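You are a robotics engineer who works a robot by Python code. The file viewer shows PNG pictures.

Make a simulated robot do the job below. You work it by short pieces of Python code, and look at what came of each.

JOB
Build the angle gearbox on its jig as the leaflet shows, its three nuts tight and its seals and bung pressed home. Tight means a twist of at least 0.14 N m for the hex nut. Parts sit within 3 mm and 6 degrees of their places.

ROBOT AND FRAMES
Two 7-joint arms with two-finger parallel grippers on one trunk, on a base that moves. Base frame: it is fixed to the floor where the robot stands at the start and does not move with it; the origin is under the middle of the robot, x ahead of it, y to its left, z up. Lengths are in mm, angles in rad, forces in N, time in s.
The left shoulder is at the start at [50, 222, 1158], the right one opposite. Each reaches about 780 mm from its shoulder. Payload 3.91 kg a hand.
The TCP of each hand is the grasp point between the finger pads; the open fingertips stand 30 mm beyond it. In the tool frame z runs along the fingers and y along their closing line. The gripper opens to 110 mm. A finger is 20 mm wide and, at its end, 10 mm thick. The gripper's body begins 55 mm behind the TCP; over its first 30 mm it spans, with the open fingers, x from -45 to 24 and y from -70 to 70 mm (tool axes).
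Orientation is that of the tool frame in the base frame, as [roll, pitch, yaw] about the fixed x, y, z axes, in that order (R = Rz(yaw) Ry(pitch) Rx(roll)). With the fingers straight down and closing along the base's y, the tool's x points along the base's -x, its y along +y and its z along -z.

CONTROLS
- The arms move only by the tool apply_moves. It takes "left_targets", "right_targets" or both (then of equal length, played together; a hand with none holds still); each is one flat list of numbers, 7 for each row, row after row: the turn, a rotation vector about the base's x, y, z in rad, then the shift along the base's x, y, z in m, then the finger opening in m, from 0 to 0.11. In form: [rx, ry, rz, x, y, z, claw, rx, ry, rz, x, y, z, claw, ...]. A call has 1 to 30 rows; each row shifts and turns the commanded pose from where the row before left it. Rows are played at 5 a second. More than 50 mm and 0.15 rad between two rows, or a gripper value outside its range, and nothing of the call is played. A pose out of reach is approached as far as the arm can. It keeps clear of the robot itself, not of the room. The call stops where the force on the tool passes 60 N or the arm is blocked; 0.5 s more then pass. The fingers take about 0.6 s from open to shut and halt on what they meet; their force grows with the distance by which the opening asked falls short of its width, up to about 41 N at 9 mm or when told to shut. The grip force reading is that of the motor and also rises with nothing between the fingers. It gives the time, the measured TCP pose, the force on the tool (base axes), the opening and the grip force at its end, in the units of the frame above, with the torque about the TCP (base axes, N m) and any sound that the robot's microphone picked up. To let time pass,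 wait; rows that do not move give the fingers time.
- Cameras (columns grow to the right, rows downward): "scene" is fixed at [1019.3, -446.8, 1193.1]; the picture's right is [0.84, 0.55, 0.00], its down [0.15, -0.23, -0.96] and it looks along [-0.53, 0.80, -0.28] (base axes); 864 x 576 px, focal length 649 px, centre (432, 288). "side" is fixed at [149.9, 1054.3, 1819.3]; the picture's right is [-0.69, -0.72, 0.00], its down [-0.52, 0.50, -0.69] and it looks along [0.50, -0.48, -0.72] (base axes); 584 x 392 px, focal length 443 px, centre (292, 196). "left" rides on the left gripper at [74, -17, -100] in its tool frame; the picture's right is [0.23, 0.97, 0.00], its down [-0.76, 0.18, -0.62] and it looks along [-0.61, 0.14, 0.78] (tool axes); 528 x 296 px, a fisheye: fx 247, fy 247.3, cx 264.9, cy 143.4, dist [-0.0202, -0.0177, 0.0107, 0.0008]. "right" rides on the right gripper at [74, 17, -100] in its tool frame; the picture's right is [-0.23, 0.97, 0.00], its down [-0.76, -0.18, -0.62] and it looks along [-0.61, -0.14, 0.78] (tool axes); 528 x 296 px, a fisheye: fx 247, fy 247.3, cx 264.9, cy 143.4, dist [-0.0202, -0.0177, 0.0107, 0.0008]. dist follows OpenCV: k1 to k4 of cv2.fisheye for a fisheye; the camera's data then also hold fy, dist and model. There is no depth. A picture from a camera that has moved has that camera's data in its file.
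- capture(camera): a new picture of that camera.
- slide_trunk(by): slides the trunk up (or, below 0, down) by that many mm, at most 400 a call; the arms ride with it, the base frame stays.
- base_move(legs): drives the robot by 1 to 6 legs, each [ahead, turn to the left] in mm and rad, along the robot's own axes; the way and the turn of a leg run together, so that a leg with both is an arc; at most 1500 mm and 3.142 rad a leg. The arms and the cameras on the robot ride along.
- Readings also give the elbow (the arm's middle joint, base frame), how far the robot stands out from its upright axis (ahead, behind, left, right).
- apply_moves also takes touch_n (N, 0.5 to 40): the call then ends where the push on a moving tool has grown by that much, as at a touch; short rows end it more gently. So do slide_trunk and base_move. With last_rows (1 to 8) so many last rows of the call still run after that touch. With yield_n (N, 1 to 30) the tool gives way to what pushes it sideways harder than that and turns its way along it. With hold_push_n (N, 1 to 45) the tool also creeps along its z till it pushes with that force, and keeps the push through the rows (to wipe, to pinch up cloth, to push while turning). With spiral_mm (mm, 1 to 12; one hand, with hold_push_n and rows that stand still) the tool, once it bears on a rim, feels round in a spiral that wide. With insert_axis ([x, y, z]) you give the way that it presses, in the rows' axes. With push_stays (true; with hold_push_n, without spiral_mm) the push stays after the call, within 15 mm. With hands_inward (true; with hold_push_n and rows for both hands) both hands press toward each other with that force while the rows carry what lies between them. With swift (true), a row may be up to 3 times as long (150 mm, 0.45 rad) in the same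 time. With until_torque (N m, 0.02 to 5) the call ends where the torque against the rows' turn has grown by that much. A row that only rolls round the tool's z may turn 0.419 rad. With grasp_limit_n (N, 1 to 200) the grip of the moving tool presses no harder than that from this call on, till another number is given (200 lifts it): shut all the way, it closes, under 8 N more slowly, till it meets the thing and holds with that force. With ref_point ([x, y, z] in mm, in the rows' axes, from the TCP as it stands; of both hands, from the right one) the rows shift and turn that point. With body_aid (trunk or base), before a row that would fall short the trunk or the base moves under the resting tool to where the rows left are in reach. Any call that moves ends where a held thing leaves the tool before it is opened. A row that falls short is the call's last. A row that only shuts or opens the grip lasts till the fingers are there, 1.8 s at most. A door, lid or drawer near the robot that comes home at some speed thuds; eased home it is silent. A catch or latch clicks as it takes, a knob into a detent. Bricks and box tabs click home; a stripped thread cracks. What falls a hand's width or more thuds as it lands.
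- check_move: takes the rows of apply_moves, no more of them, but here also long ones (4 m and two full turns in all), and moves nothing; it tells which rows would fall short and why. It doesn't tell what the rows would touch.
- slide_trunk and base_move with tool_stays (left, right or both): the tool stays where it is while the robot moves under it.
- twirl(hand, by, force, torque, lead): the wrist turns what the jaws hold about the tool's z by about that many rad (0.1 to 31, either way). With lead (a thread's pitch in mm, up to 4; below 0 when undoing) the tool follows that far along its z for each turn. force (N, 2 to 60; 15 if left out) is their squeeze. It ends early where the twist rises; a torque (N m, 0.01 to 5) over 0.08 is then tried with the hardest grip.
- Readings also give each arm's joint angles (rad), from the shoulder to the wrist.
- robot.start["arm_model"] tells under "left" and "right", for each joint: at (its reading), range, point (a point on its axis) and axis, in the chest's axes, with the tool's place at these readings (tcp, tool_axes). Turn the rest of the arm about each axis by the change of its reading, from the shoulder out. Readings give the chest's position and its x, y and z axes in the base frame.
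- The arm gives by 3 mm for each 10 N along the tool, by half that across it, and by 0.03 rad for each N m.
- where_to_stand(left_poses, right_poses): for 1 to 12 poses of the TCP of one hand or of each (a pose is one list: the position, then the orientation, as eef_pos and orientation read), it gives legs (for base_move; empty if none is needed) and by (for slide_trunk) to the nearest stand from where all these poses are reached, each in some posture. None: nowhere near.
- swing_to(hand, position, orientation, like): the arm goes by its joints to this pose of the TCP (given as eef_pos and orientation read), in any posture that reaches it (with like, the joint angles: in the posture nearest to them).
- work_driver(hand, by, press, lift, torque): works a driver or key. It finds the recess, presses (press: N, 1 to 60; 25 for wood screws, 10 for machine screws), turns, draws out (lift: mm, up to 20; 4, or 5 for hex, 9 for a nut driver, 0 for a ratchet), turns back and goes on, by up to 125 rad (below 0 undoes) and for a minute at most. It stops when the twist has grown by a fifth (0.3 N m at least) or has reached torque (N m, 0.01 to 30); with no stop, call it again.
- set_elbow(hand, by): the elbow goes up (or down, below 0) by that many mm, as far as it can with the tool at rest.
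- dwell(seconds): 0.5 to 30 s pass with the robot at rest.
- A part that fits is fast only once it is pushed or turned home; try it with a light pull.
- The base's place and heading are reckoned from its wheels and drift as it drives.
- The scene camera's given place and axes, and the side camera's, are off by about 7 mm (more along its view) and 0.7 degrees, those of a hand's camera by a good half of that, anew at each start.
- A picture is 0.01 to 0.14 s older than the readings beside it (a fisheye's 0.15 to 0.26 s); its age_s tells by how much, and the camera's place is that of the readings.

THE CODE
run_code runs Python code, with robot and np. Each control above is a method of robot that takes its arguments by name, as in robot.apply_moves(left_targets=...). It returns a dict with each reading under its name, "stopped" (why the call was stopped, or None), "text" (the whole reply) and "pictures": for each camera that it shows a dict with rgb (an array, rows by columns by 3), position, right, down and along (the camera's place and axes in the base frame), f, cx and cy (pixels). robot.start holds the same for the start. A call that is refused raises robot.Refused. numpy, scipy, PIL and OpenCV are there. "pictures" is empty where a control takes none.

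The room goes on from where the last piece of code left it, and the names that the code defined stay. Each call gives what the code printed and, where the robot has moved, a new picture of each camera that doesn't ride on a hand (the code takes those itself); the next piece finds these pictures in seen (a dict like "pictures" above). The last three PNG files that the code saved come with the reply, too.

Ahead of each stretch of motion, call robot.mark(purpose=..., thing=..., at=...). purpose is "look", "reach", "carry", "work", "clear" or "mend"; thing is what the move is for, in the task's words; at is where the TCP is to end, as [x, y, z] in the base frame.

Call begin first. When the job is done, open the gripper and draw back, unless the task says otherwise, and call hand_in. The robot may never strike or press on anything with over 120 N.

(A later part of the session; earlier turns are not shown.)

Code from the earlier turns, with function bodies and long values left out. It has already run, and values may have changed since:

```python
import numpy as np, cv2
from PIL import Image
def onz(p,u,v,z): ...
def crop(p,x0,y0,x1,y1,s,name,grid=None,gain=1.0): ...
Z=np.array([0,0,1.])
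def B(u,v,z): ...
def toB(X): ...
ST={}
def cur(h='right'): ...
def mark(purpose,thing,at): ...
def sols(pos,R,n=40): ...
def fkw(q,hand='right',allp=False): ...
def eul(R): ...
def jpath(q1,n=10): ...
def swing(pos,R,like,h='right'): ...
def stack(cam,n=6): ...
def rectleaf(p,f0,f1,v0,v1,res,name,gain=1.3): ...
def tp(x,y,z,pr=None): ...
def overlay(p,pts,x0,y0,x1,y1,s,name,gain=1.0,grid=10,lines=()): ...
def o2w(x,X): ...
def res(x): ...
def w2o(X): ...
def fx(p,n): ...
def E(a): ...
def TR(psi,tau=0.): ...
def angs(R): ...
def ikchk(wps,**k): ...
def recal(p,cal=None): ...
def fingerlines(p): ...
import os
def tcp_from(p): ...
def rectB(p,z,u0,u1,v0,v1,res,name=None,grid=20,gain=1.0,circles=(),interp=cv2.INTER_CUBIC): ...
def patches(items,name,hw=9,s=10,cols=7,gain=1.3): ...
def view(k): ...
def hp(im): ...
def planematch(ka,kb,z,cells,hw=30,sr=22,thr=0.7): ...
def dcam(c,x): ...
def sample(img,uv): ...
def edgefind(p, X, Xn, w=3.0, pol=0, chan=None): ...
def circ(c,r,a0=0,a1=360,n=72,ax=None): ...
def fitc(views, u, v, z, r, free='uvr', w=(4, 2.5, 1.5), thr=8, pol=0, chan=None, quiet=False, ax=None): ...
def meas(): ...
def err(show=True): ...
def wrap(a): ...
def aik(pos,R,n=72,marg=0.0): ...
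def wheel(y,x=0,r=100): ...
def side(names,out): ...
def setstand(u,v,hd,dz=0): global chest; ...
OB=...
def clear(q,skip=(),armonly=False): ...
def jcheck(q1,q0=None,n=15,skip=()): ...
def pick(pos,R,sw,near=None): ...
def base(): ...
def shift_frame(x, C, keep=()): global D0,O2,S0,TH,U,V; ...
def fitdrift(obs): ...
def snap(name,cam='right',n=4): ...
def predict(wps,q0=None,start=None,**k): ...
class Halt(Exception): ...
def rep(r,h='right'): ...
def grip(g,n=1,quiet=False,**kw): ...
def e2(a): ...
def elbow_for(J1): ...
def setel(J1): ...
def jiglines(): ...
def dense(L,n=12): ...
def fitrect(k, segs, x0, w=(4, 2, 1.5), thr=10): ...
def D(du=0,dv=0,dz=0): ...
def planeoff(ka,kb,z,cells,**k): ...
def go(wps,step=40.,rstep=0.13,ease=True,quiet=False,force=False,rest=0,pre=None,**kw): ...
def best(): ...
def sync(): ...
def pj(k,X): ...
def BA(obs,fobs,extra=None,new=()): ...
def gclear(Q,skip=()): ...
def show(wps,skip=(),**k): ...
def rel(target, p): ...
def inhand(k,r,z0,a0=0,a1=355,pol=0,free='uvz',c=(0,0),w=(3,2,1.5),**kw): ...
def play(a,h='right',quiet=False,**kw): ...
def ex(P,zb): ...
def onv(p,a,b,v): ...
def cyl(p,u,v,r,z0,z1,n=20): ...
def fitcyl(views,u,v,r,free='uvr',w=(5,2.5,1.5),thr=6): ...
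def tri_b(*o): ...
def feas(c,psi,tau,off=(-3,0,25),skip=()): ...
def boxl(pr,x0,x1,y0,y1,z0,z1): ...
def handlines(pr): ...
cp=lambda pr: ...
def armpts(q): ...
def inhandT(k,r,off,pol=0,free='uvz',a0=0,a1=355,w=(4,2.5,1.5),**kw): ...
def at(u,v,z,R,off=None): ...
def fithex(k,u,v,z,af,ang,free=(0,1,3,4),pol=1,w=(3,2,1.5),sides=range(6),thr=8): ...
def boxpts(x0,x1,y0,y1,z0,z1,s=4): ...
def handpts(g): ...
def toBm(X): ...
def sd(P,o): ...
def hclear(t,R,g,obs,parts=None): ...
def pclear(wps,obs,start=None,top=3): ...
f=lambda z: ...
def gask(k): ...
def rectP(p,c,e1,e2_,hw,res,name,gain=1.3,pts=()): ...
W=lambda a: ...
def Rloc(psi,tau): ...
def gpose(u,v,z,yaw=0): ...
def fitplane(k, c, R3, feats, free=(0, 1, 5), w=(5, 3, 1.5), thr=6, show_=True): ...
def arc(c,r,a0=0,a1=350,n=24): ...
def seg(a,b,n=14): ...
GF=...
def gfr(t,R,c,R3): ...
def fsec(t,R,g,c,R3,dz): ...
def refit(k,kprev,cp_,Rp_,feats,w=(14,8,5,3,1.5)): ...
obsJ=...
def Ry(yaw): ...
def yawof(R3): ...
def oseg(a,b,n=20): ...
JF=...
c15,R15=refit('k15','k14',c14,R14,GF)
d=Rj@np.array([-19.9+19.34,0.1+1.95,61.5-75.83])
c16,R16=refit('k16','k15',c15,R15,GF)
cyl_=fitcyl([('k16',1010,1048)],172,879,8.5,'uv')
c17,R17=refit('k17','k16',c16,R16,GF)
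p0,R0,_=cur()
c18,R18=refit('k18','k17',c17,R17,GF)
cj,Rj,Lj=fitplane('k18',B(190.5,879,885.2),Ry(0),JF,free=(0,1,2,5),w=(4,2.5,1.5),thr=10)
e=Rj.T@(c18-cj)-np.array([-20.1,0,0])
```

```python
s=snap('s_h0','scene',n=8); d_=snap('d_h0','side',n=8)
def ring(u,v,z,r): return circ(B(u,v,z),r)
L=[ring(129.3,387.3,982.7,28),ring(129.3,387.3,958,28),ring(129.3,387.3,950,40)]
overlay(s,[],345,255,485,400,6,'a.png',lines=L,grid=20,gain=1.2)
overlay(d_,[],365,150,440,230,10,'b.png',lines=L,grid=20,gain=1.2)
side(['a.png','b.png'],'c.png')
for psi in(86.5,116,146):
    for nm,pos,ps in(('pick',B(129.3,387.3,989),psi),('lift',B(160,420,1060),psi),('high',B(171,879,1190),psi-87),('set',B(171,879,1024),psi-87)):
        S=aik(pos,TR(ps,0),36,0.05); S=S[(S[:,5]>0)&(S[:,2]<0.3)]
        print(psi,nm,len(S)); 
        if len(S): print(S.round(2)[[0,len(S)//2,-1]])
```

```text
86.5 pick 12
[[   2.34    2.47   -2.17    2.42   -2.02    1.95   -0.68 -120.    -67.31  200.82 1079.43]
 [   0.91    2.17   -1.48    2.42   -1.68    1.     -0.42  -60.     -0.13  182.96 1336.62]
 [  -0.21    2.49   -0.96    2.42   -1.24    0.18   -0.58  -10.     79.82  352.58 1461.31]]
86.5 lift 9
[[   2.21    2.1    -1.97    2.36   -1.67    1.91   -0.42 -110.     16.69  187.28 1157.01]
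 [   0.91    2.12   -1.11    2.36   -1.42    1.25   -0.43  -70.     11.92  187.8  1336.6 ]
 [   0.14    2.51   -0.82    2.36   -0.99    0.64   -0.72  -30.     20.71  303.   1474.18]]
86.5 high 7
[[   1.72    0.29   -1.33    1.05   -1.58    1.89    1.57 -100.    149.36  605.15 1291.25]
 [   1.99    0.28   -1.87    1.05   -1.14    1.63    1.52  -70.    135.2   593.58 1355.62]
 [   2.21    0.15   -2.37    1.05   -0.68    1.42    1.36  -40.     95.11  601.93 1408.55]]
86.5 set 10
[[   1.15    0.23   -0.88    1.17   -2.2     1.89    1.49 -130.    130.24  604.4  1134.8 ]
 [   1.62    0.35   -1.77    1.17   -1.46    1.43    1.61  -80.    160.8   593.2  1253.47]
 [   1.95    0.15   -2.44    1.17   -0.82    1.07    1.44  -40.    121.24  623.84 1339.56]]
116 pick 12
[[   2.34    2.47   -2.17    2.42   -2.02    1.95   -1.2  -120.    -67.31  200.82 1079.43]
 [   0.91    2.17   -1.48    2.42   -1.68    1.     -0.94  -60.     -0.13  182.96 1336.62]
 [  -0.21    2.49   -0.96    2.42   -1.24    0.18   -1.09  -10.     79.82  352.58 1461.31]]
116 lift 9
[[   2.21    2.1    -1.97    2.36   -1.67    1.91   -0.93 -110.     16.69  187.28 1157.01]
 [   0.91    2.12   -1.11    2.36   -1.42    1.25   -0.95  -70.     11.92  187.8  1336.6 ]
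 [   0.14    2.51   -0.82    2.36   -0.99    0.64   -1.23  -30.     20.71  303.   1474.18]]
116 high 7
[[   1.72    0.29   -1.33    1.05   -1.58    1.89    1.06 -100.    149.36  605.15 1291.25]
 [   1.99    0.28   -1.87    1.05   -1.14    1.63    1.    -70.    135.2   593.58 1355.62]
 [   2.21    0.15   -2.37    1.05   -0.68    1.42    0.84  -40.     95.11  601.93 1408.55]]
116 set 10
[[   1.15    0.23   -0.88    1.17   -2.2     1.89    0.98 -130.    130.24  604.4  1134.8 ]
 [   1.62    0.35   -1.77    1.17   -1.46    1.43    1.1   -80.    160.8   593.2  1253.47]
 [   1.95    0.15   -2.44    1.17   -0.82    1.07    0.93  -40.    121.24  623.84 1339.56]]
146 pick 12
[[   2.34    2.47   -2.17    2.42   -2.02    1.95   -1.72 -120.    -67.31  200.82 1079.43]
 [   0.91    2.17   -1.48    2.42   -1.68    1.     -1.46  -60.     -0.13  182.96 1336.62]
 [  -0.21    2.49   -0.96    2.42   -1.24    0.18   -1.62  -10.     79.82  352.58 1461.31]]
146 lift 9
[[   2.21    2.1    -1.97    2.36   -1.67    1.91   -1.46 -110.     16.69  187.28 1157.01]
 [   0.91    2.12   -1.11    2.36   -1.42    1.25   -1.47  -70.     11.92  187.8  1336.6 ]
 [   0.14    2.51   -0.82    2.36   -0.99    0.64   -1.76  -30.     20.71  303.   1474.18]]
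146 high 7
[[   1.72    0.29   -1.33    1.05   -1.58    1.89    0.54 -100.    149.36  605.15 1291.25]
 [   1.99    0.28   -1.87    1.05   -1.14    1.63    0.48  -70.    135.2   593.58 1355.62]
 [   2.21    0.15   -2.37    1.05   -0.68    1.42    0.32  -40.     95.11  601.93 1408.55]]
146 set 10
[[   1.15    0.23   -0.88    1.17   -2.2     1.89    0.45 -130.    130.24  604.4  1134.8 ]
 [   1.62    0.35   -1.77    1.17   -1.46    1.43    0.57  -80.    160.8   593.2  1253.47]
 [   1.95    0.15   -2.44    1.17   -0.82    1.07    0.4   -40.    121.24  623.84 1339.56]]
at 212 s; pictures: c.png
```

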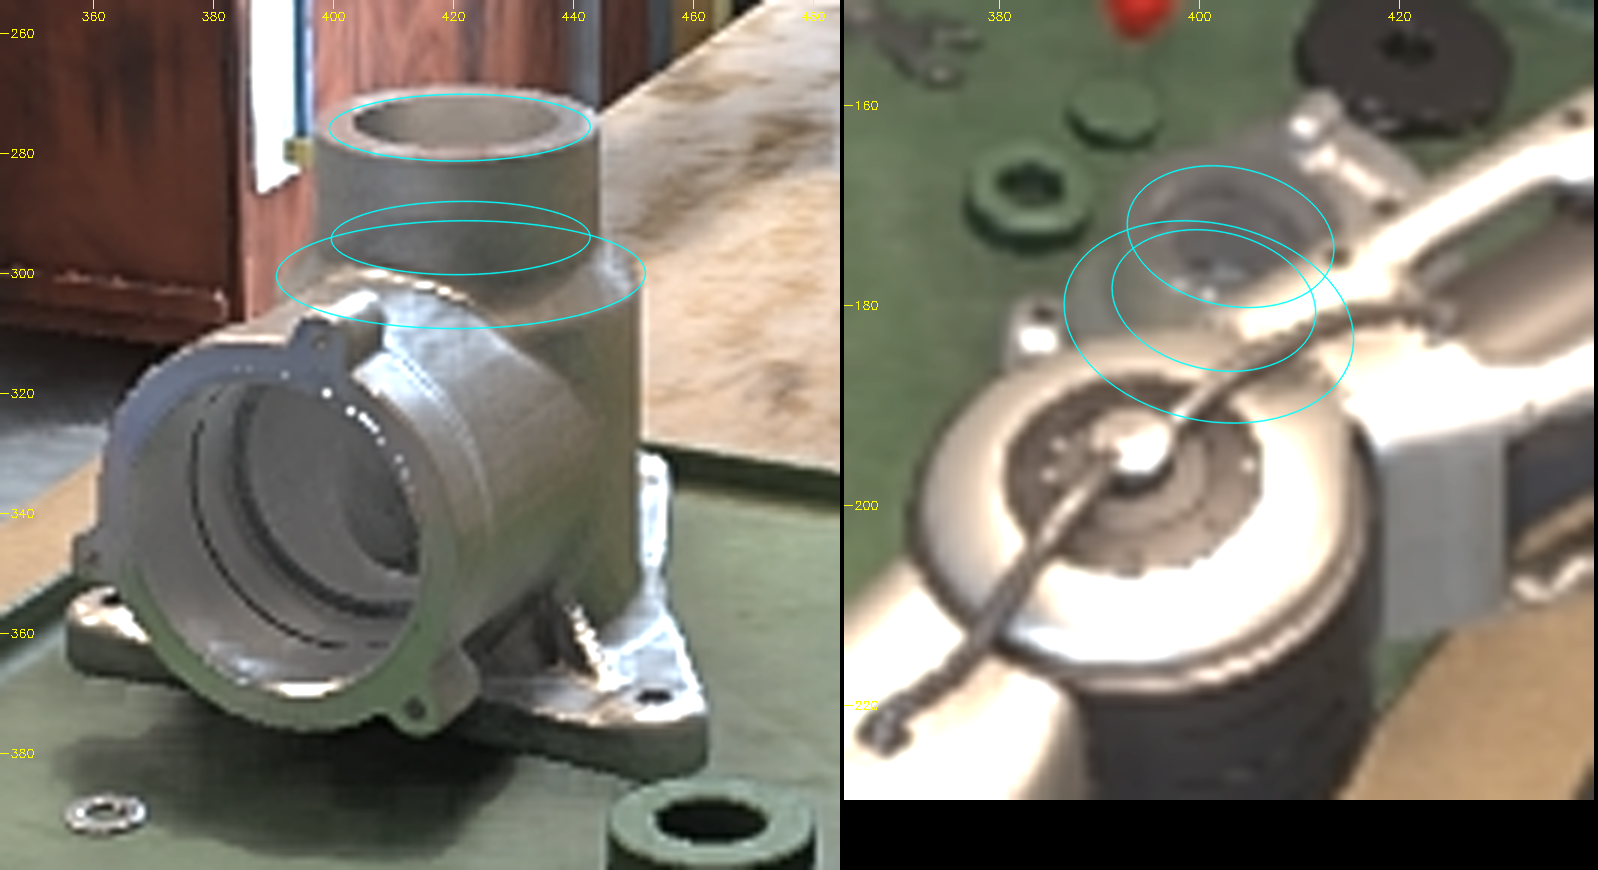

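```python
p0,R0,_=cur()
OB['hous']=(129,387,40,983)
w=[(p0+E(64)*10+Z*14,R0,24.5),(B(184,945,1040),TR(-22,33),30),(B(200,900,1105),TR(-10,24),45),(B(235,740,1095),TR(25,10),65),(B(215,540,1050),TR(70,2),85),(B(150,415,1042),TR(95,0),88),(B(129.3,387.3,1030),TR(100.5,0),88)]
pclear(w,dict(obsJ,neck=(129.3,387.3,31,983)),top=5); show(w)
a,Q,worst,cl,pp=predict(w); print(Q.round(2))
```

```text
[(3.6, 'f+', 'gear2', [178.0, 924.0, 972.0]), (5.5, 'f+', 'tube', [178.0, 924.0, 972.0]), (8.6, 'f+', 'gear', [178.0, 924.0, 972.0]), (8.9, 'f+', 'shaft', [178.0, 924.0, 972.0]), (21.0, 'body', 'shaft', [181.0, 934.0, 993.0])]
rows 20 worst 0.3 arm clear (75, 'jshaft') qend [ 1.19  2.23 -1.47  2.44 -1.58  1.26 -0.74] margin [1.43 0.12 0.99 0.07 0.57 0.18 1.11] maxwd 584 elbow z 1186
   hand clear (6, 'jtube')
[[ 1.37 -0.28 -1.57  0.36 -2.29  1.69  1.88]
 [ 1.44 -0.18 -1.52  0.56 -2.25  1.72  1.9 ]
 [ 1.5  -0.03 -1.46  0.79 -2.2   1.78  1.86]
 [ 1.54  0.16 -1.39  1.06 -2.12  1.83  1.8 ]
 [ 1.52  0.3  -1.36  1.24 -2.07  1.82  1.71]
 [ 1.5   0.44 -1.33  1.39 -2.01  1.81  1.6 ]
 [ 1.48  0.58 -1.3   1.51 -1.96  1.78  1.47]
 [ 1.45  0.71 -1.27  1.61 -1.89  1.76  1.33]
 [ 1.43  0.84 -1.24  1.7  -1.82  1.73  1.18]
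 [ 1.4   0.95 -1.23  1.78 -1.77  1.72  1.03]
 [ 1.37  1.07 -1.22  1.86 -1.73  1.69  0.87]
 [ 1.33  1.18 -1.22  1.94 -1.69  1.65  0.71]
 [ 1.3   1.3  -1.22  2.   -1.66  1.61  0.54]
 [ 1.26  1.41 -1.23  2.06 -1.62  1.57  0.35]
 [ 1.24  1.53 -1.24  2.1  -1.59  1.54  0.16]
 [ 1.22  1.67 -1.26  2.17 -1.56  1.49 -0.04]
 [ 1.2   1.83 -1.29  2.26 -1.54  1.44 -0.23]
 [ 1.19  2.   -1.34  2.35 -1.54  1.38 -0.43]
 [ 1.19  2.16 -1.41  2.42 -1.55  1.31 -0.65]
 [ 1.19  2.23 -1.47  2.44 -1.58  1.26 -0.74]]
at 212 s; pictures: none, as the robot has not moved
```

```python
w[0]=(p0+E(64)*6+Z*18,R0,24.5); w[1]=(B(184,938,1045),TR(-23,33),28)
mark('reach','housing',B(129.3,387.3,991))
r=go(w,step=38,rest=3)
err(); p=snap('h1'); print(toB(ST['right_elbow']))
x=fitc(['h1'],129.3,387.3,982.7,30.8,'uvr',w=(6,3,1.5))
overlay(p,[],0,0,528,296,2.5,'a.png',lines=[circ(B(*x[:3]),x[3])],grid=50,gain=1.2)
```

```text
t 217.2 tcp [ 130.5  387.1 1030.4] F [-0.4 -0.  -0.1] T [ 0.02 -0.03 -0.01] gap 87.7 gf 0.0 q [ 1.17  2.23 -1.46  2.43 -1.56  1.25 -0.75] 
meas [ 130.7  388.  1030.5] [100.47   0.38  -0.04] err [1.4 0.7 0.5] [ 0.0064  0.0019 -0.0006]
[ -32.4  168.4 1311.9]
{'u': 129.18, 'v': 387.74, 'z': 982.7, 'r': 30.6} n 63 med 0.18 inl 0.89
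at 217 s; pictures: scene, side, a.png
```

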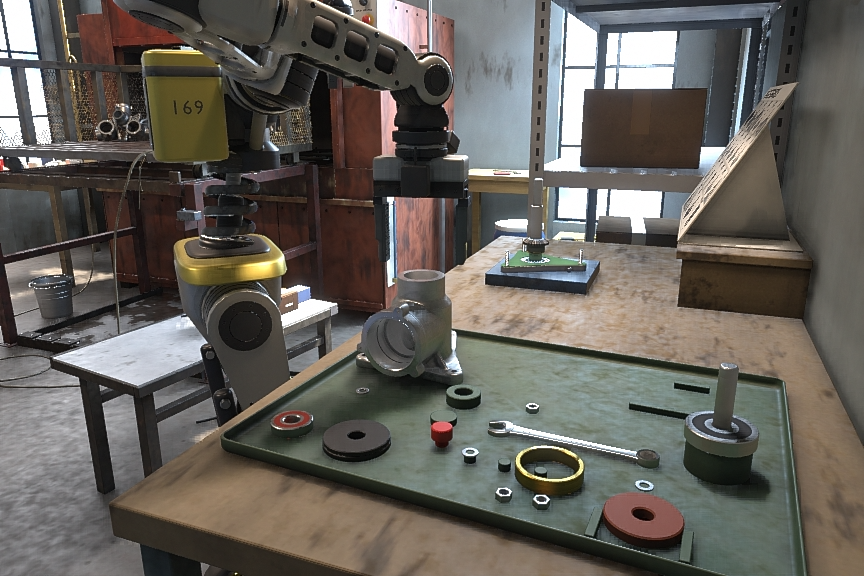

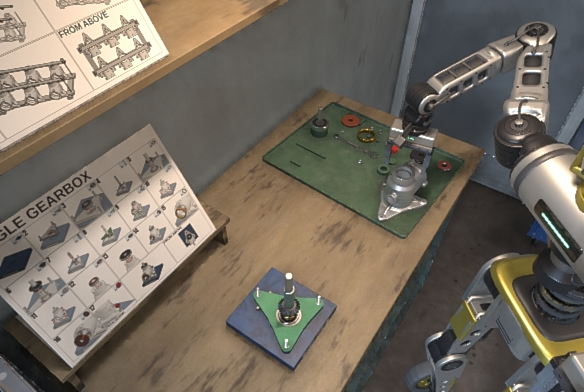

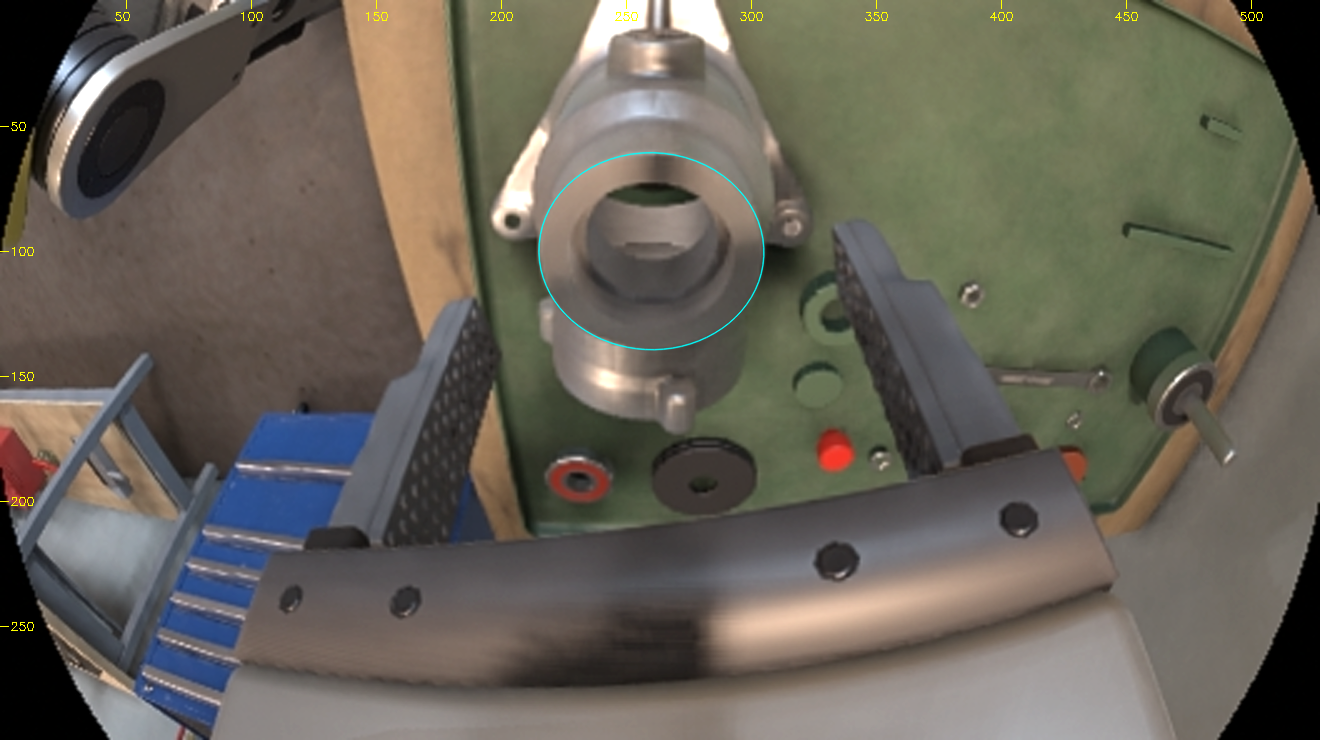

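```python
p=view('h1')
crop(p,185,65,235,110,12,'a.png',10,1.0); crop(p,295,65,345,110,12,'b.png',10,1.5); side(['a.png','b.png'],'c.png')
for z in(875.3,):
    b=toB(onz(p,204.4,87.6,z)); c=toB(onz(p,316,91,z)); print(b,c,np.linalg.norm(b-c))
xb=fitc(['h1'],b[0],b[1],875.3,3.8,'uvr',w=(2,1.5))
xc=fitc(['h1'],c[0],c[1],875.3,3.8,'uvr',w=(2,1.5),thr=4)
xi=fitc([('h1',20,160)],129.2,387.7,982.7,21,'r',w=(4,2,1.5),thr=4)
xi=fitc([('h1',200,340)],129.2,387.7,982.7,21,'r',w=(4,2,1.5),thr=4)
xs=fitc(['s_h0'],129.2,387.7,982.7,21,'uzr',w=(2,1.5),thr=4)
xs=fitc(['s_h0','h1'],129.2,387.7,982.7,30.6,'uvzr',w=(2,1.5),thr=4)
```

```text
[ 61.6 352.8 875.3] [189.8 342.5 875.3] 128.61310197643164
{'u': 61.58, 'v': 352.17, 'z': 875.3, 'r': 3.94} n 72 med 0.13 inl 1.0
{'u': 190.44, 'v': 342.72, 'z': 875.3, 'r': 4.1} n 72 med 0.14 inl 0.96
{'u': 129.2, 'v': 387.7, 'z': 982.7, 'r': 22.37} n 68 med 0.18 inl 0.9
{'u': 129.2, 'v': 387.7, 'z': 982.7, 'r': 19.08} n 55 med 0.43 inl 0.53
{'u': 128.51, 'v': 387.7, 'z': 983.57, 'r': 22.24} n 47 med 0.08 inl 1.0
{'u': 129.16, 'v': 388.12, 'z': 983.39, 'r': 30.47} n 135 med 0.18 inl 0.87
at 217 s; pictures: c.png
```

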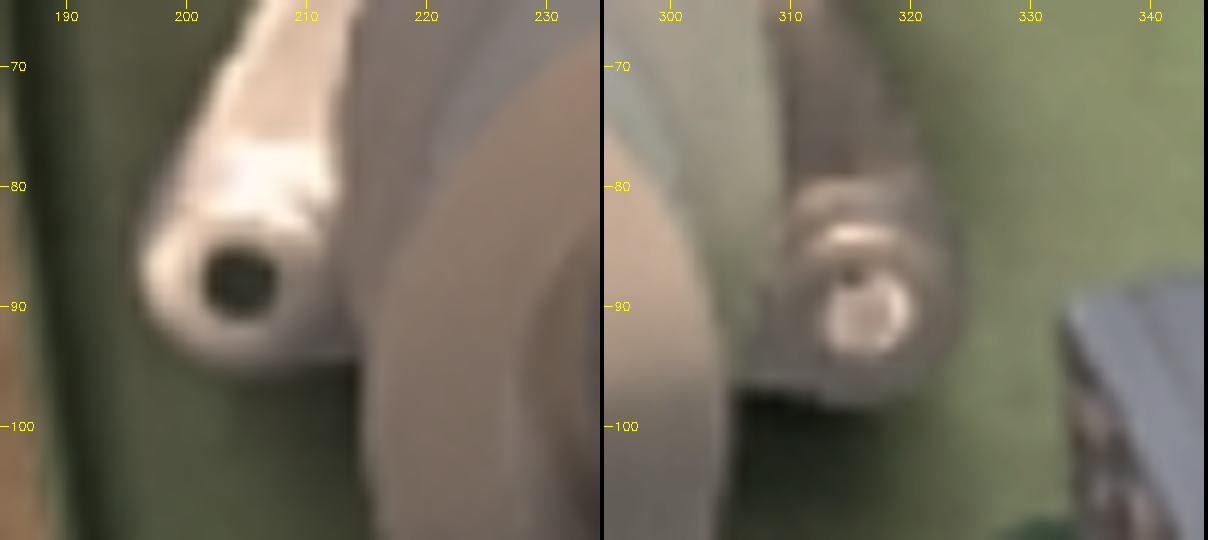

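```python
t,R=view('h1')['tcp']; p0,R0,_=cur()
d=B(129.2,387.9,991.5)-t
r=go([(p0+d,R0,74)],step=14,touch_n=5)
if not r['stopped']:
    r=play([[0,0,0,0,0,0,0.04]]*3)
err(); p=snap('h2')
x=fitc(['h2'],129.3,387.8,983.4,30.5,'uvz',w=(6,3,1.5))
t,R=p['tcp']; print('neck in tool',R.T@(B(*x[:3])-t))
overlay(p,[],0,0,528,296,2.5,'a.png',lines=[circ(B(*x[:3]),x[3]),circ(B(*xb[:3]),4),circ(B(*xc[:3]),4)],grid=50,gain=1.2)
```

```text
t 219.2 tcp [128.8 387.7 990.1] F [ 0.  -0.4 -0.3] T [ 0.02 -0.    0.  ] gap 73.7 gf 0.1 q [ 1.15  2.17 -1.61  2.41 -1.71  1.13 -0.69] 
t 220.1 tcp [130.  388.4 991. ] F [1.9 0.1 0.8] T [ 0.01 -0.    0.02] gap 59.8 gf 41.7 q [ 1.15  2.17 -1.61  2.41 -1.7   1.13 -0.7 ] 
meas [129.3 386.7 990.9] [100.41   0.31   0.05] err [ 1.5 -0.5 -0.1] [ 0.0054  0.0001 -0.0016]
{'u': 129.6, 'v': 385.3, 'z': 983.87, 'r': 30.5} n 58 med 0.26 inl 0.84
neck in tool [-1.43827423  0.04701102  7.01027173]
at 220 s; pictures: scene, side, a.png
```

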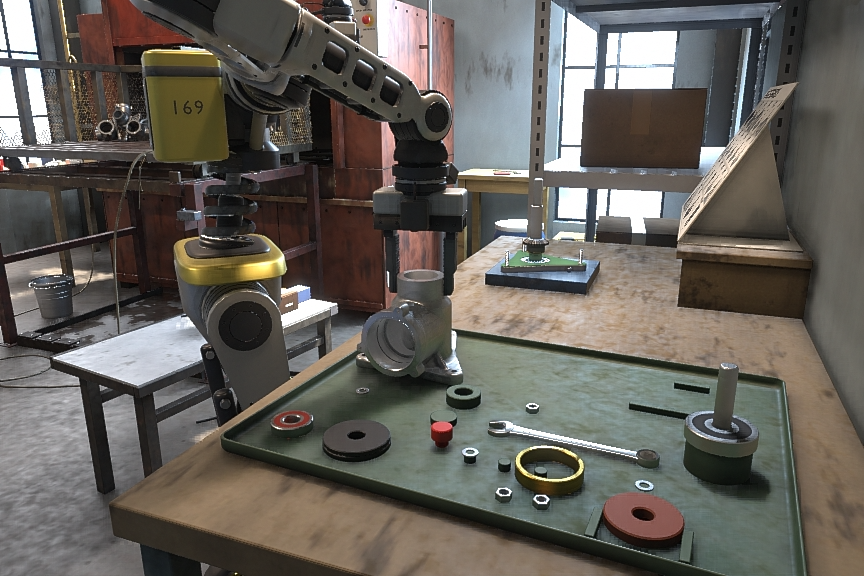

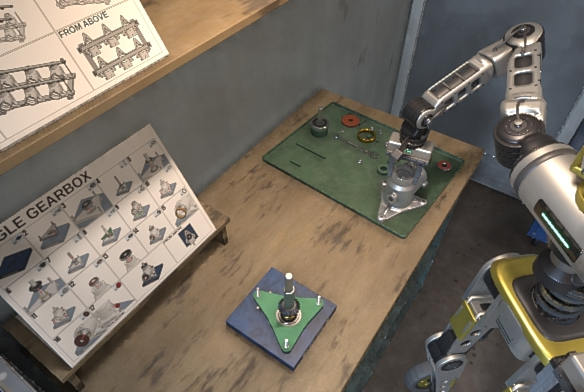

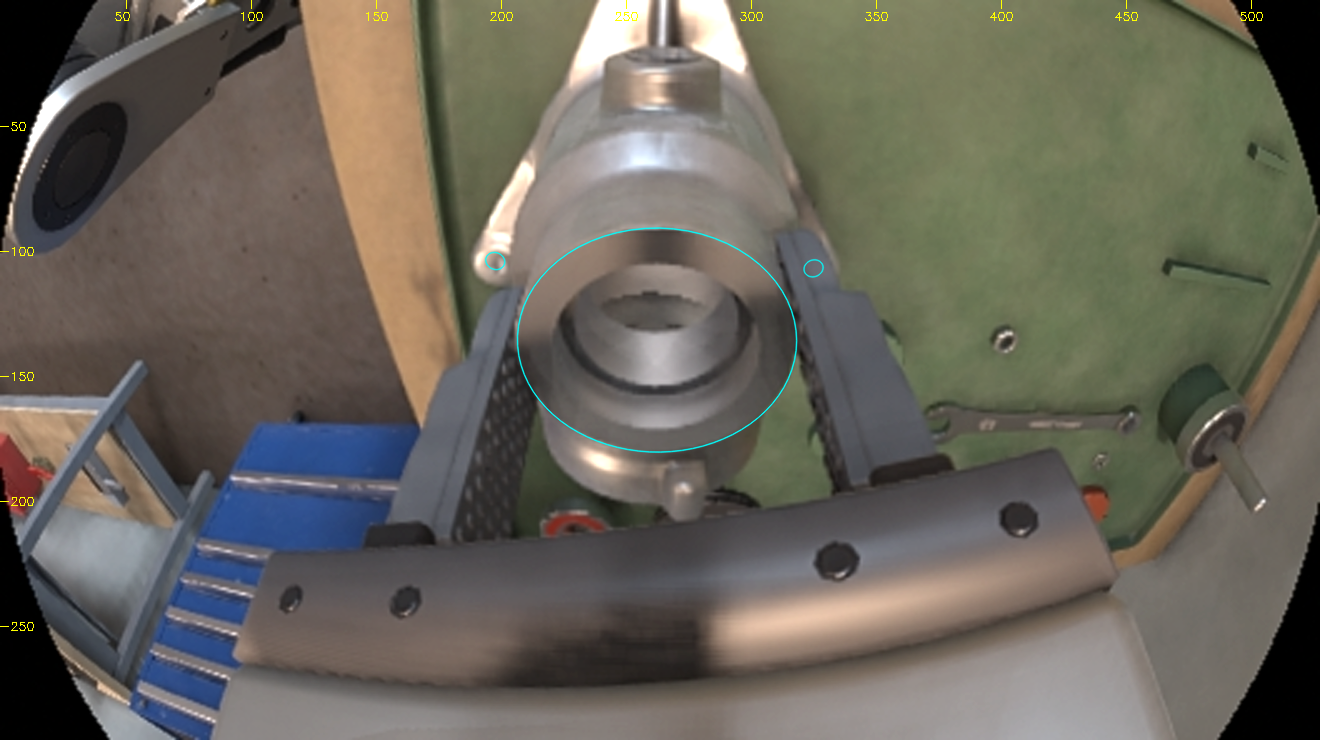

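```python
p0,R0,_=cur()
w=[(p0+Z*28,R0),(B(170,430,1048),TR(92,0)),(B(235,560,1088),TR(68,0)),(B(240,685,1165),TR(42,0)),(B(205,785,1198),TR(24,0)),(B(171,878,1197),TR(14.35,0))]
show(w); a,Q,worst,cl,pp=predict(w); print(Q.round(2))
mark('carry','housing',B(171,879,1026))
r=go([(p0+Z*28,R0)],step=10,rest=3)
err(); p=snap('h3')
def flow(k1,k2,boxes):
    a=cv2.cvtColor(view(k1)['rgb'],cv2.COLOR_RGB2GRAY).astype(np.float32); b=cv2.cvtColor(view(k2)['rgb'],cv2.COLOR_RGB2GRAY).astype(np.float32)
    out=[]
    for (x0,y0,x1,y1) in boxes:
        m=8; T=a[y0:y1,x0:x1]; S=b[max(y0-m,0):y1+m,x0-m:x1+m]; c=cv2.matchTemplate(S,T,cv2.TM_CCOEFF_NORMED); j,i=np.unravel_index(c.argmax(),c.shape)
        f=lambda l,c0,r:0.5*(l-r)/(l-2*c0+r)
        dx=i-m+(f(c[j,i-1],c[j,i],c[j,i+1]) if 0<i<c.shape[1]-1 else 0); dy=j-(y0-max(y0-m,0))+(f(c[j-1,i],c[j,i],c[j+1,i]) if 0<j<c.shape[0]-1 else 0)
        out.append((round(float(dx),2),round(float(dy),2),round(float(c.max()),2)))
    print(out)
HB=[(190,95,206,112),(240,12,290,45),(215,100,310,170),(262,182,284,202)]
flow('h2','h3',HB)
Image.fromarray(np.hstack([view('h2')['rgb'][:230,150:380],view('h3')['rgb'][:230,150:380]])).resize((1380,690),Image.BICUBIC).save('a.png')
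```

```text
rows 16 worst 0.1 arm clear (132, 'hous') qend [ 1.71  0.28 -1.28  1.04 -1.62  1.92  1.31] margin [1.26 0.35 1.04 0.07 1.23 0.03 1.69] maxwd 528 elbow z 1223
   hand clear (0, 'hous')
[[ 1.17  2.21 -1.52  2.44 -1.63  1.21 -0.72]
 [ 1.18  2.14 -1.41  2.4  -1.55  1.31 -0.62]
 [ 1.18  1.98 -1.3   2.31 -1.51  1.41 -0.45]
 [ 1.18  1.82 -1.21  2.22 -1.51  1.5  -0.27]
 [ 1.19  1.65 -1.15  2.12 -1.52  1.59 -0.1 ]
 [ 1.22  1.5  -1.11  2.02 -1.54  1.68  0.06]
 [ 1.26  1.36 -1.08  1.95 -1.56  1.77  0.24]
 [ 1.32  1.22 -1.06  1.87 -1.57  1.86  0.41]
 [ 1.4   1.08 -1.05  1.78 -1.58  1.94  0.58]
 [ 1.49  0.96 -1.1   1.67 -1.58  1.98  0.72]
 [ 1.59  0.85 -1.18  1.56 -1.56  1.97  0.86]
 [ 1.65  0.73 -1.22  1.48 -1.55  1.98  1.02]
 [ 1.67  0.6  -1.23  1.38 -1.56  1.97  1.17]
 [ 1.68  0.48 -1.25  1.27 -1.59  1.96  1.24]
 [ 1.7   0.34 -1.27  1.12 -1.61  1.93  1.3 ]
 [ 1.71  0.28 -1.28  1.04 -1.62  1.92  1.31]]
t 221.4 tcp [ 129.7  386.6 1018.6] F [ -0.6   0.1 -12. ] T [ 0.14 -0.    0.01] gap 59.8 gf 41.6 q [ 1.18  2.22 -1.51  2.44 -1.61  1.23 -0.74] 
meas [ 128.2  385.9 1019.7] [100.43  -0.01  -0.14] err [ 0.4 -1.3  0.7] [-0.0006  0.0024 -0.0013]
[(-0.16, -0.43, 0.92), (0.27, -0.23, 0.98), (0.2, -0.12, 0.73), (-0.17, -0.33, 0.93)]
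at 221 s; pictures: scene, side, a.png
```

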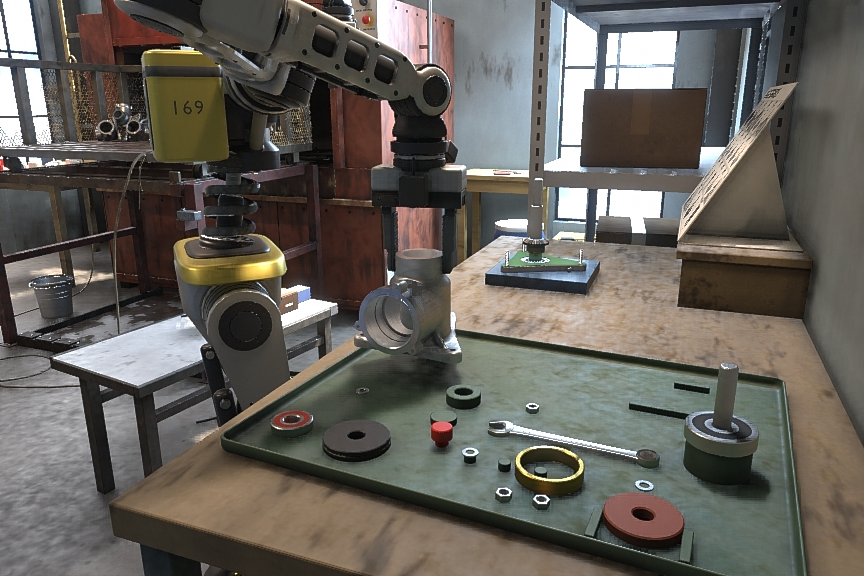

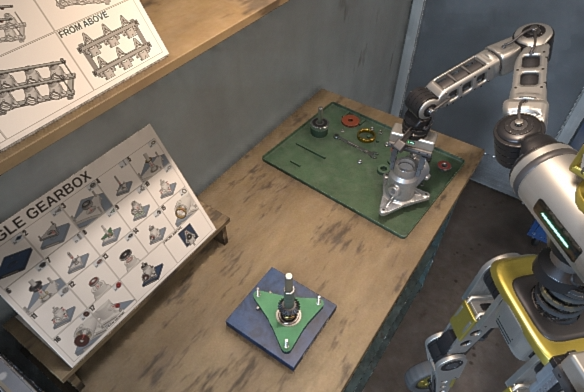

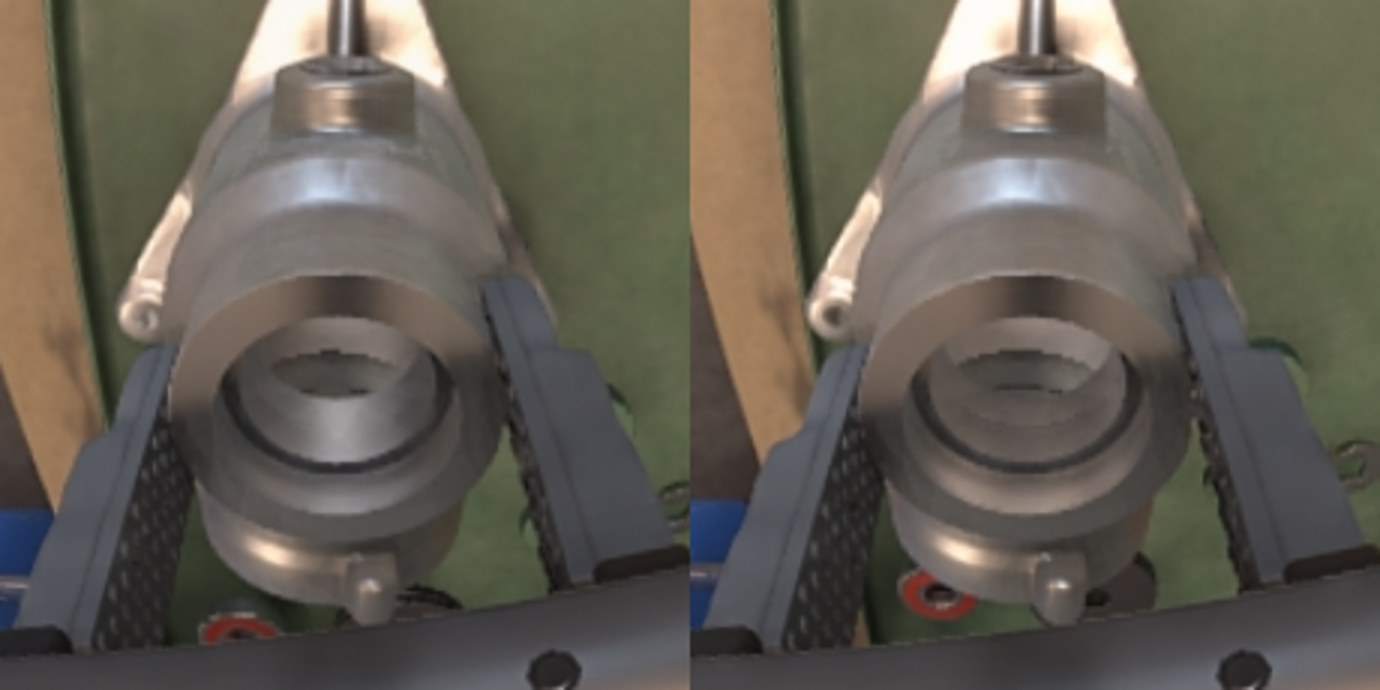

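```python
w=w[1:]
r=go(w,step=36,rstep=0.11,rest=3)
err(); p=snap('h4'); flow('h3','h4',HB)
s=snap('s_h4','scene')
cj,Rj,Lj=fitplane('h4',B(190.5,879,885.2),Ry(0),JF,free=(0,1,2,5),w=(4,2.5,1.5),thr=10)
print(toB(cj),yawof(Rj))
overlay(p,[],0,0,528,296,2.5,'a.png',lines=Lj,grid=50,gain=1.2)
crop(s,470,60,630,300,4,'b.png',20,1.1)
```

```text
t 226.4 tcp [ 173.   878.5 1198.3] F [ -0.   -0.7 -11.9] T [-0.04 -0.1  -0.01] gap 59.8 gf 40.8 q [ 1.84  0.31 -1.54  1.05 -1.41  1.79  1.3 ] 
meas [ 171.9  877.6 1196.6] [14.7   0.06 -0.11] err [ 0.9 -0.4 -0.4] [ 0.0022 -0.0006  0.0061]
[(8.0, 8.0, 0.54), (-4.93, -7.11, 0.48), (-8.0, 3.61, 0.32), (1.98, 2.65, 0.59)]
plane h4 [ 0.23 -0.07  0.22] [0.   0.   0.66] 31 0.23 0.9
[190.7 878.9 885.4] 0.6629175622402267
at 226 s; pictures: scene, side, a.png, b.png
```

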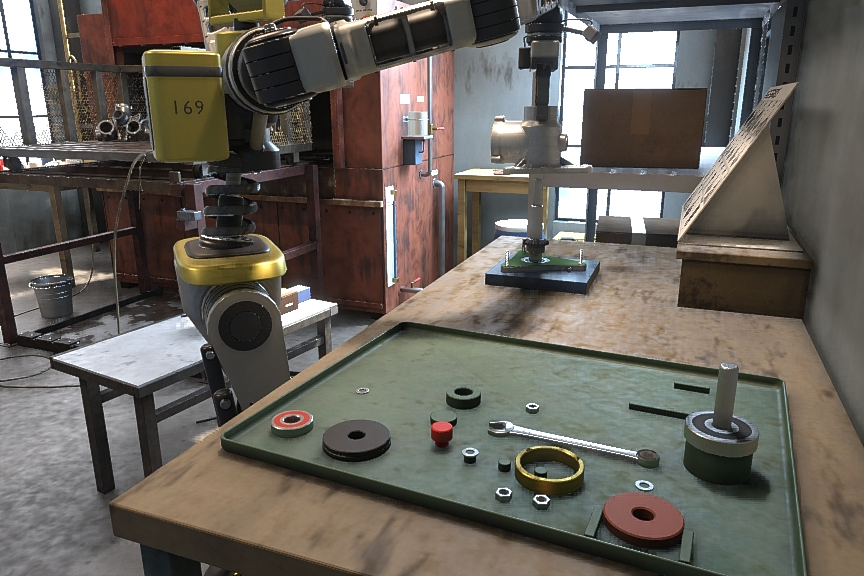

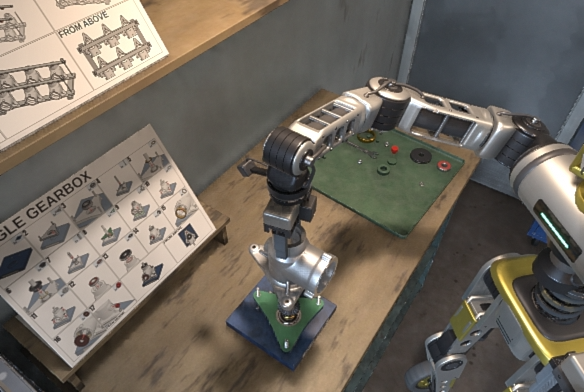

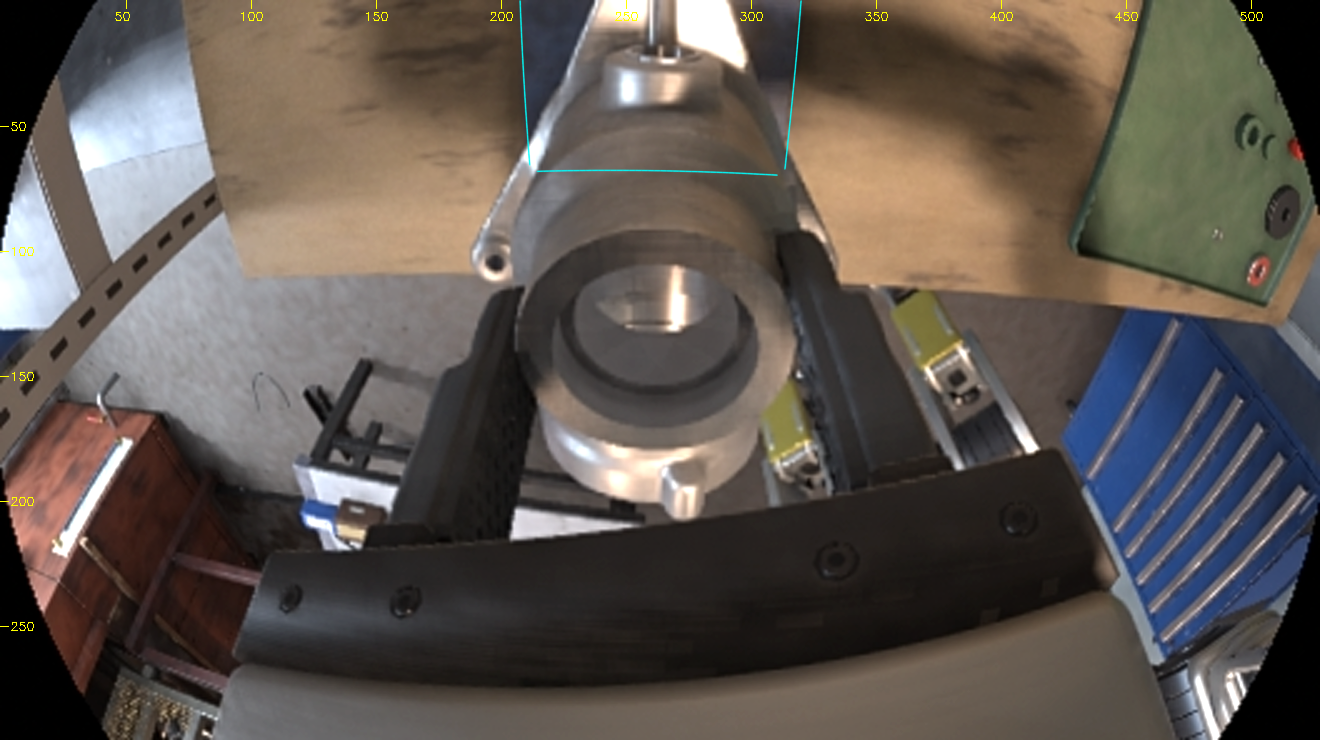

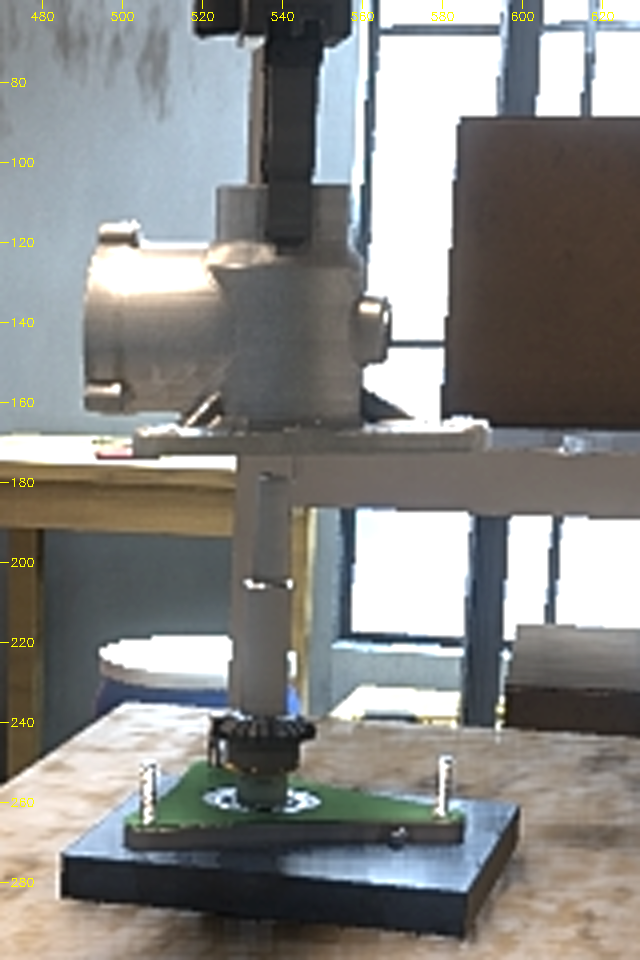

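```python
p0,R0,_=cur()
r=go([(B(171.3,878.8,1061),TR(14.2,0))],step=20,rest=3)
err(); p=snap('h5'); s=snap('s_h5','scene',n=8); d_=snap('d_h5','side',n=8)
cj,Rj,Lj=fitplane('h5',B(190.5,879,885.2),Ry(0),JF,free=(0,1,2,5),w=(4,2.5,1.5),thr=10)
print(toB(cj),yawof(Rj))
overlay(p,[],100,0,420,220,4,'a.png',lines=Lj,grid=20,gain=1.2)
crop(s,480,165,610,295,7,'b.png',20,1.1); crop(d_,235,250,345,360,8,'c.png',20,1.1); side(['b.png','c.png'],'d.png')
```

```text
t 228.5 tcp [ 171.7  879.3 1061.1] F [ -0.8  -0.5 -12.7] T [ 0.04 -0.14  0.03] gap 59.8 gf 40.2 q [ 1.62  0.36 -1.63  1.18 -1.51  1.55  1.36] 
meas [ 170.8  879.9 1061.1] [14.07 -0.21  0.05] err [-0.5  1.1  0.1] [-0.0017  0.0033 -0.0022]
plane h5 [-1.8   0.42  0.11] [0.  0.  0.3] 51 0.24 0.8
[188.7 879.4 885.3] 0.3049818735649737
at 229 s; pictures: scene, side, a.png, d.png
```

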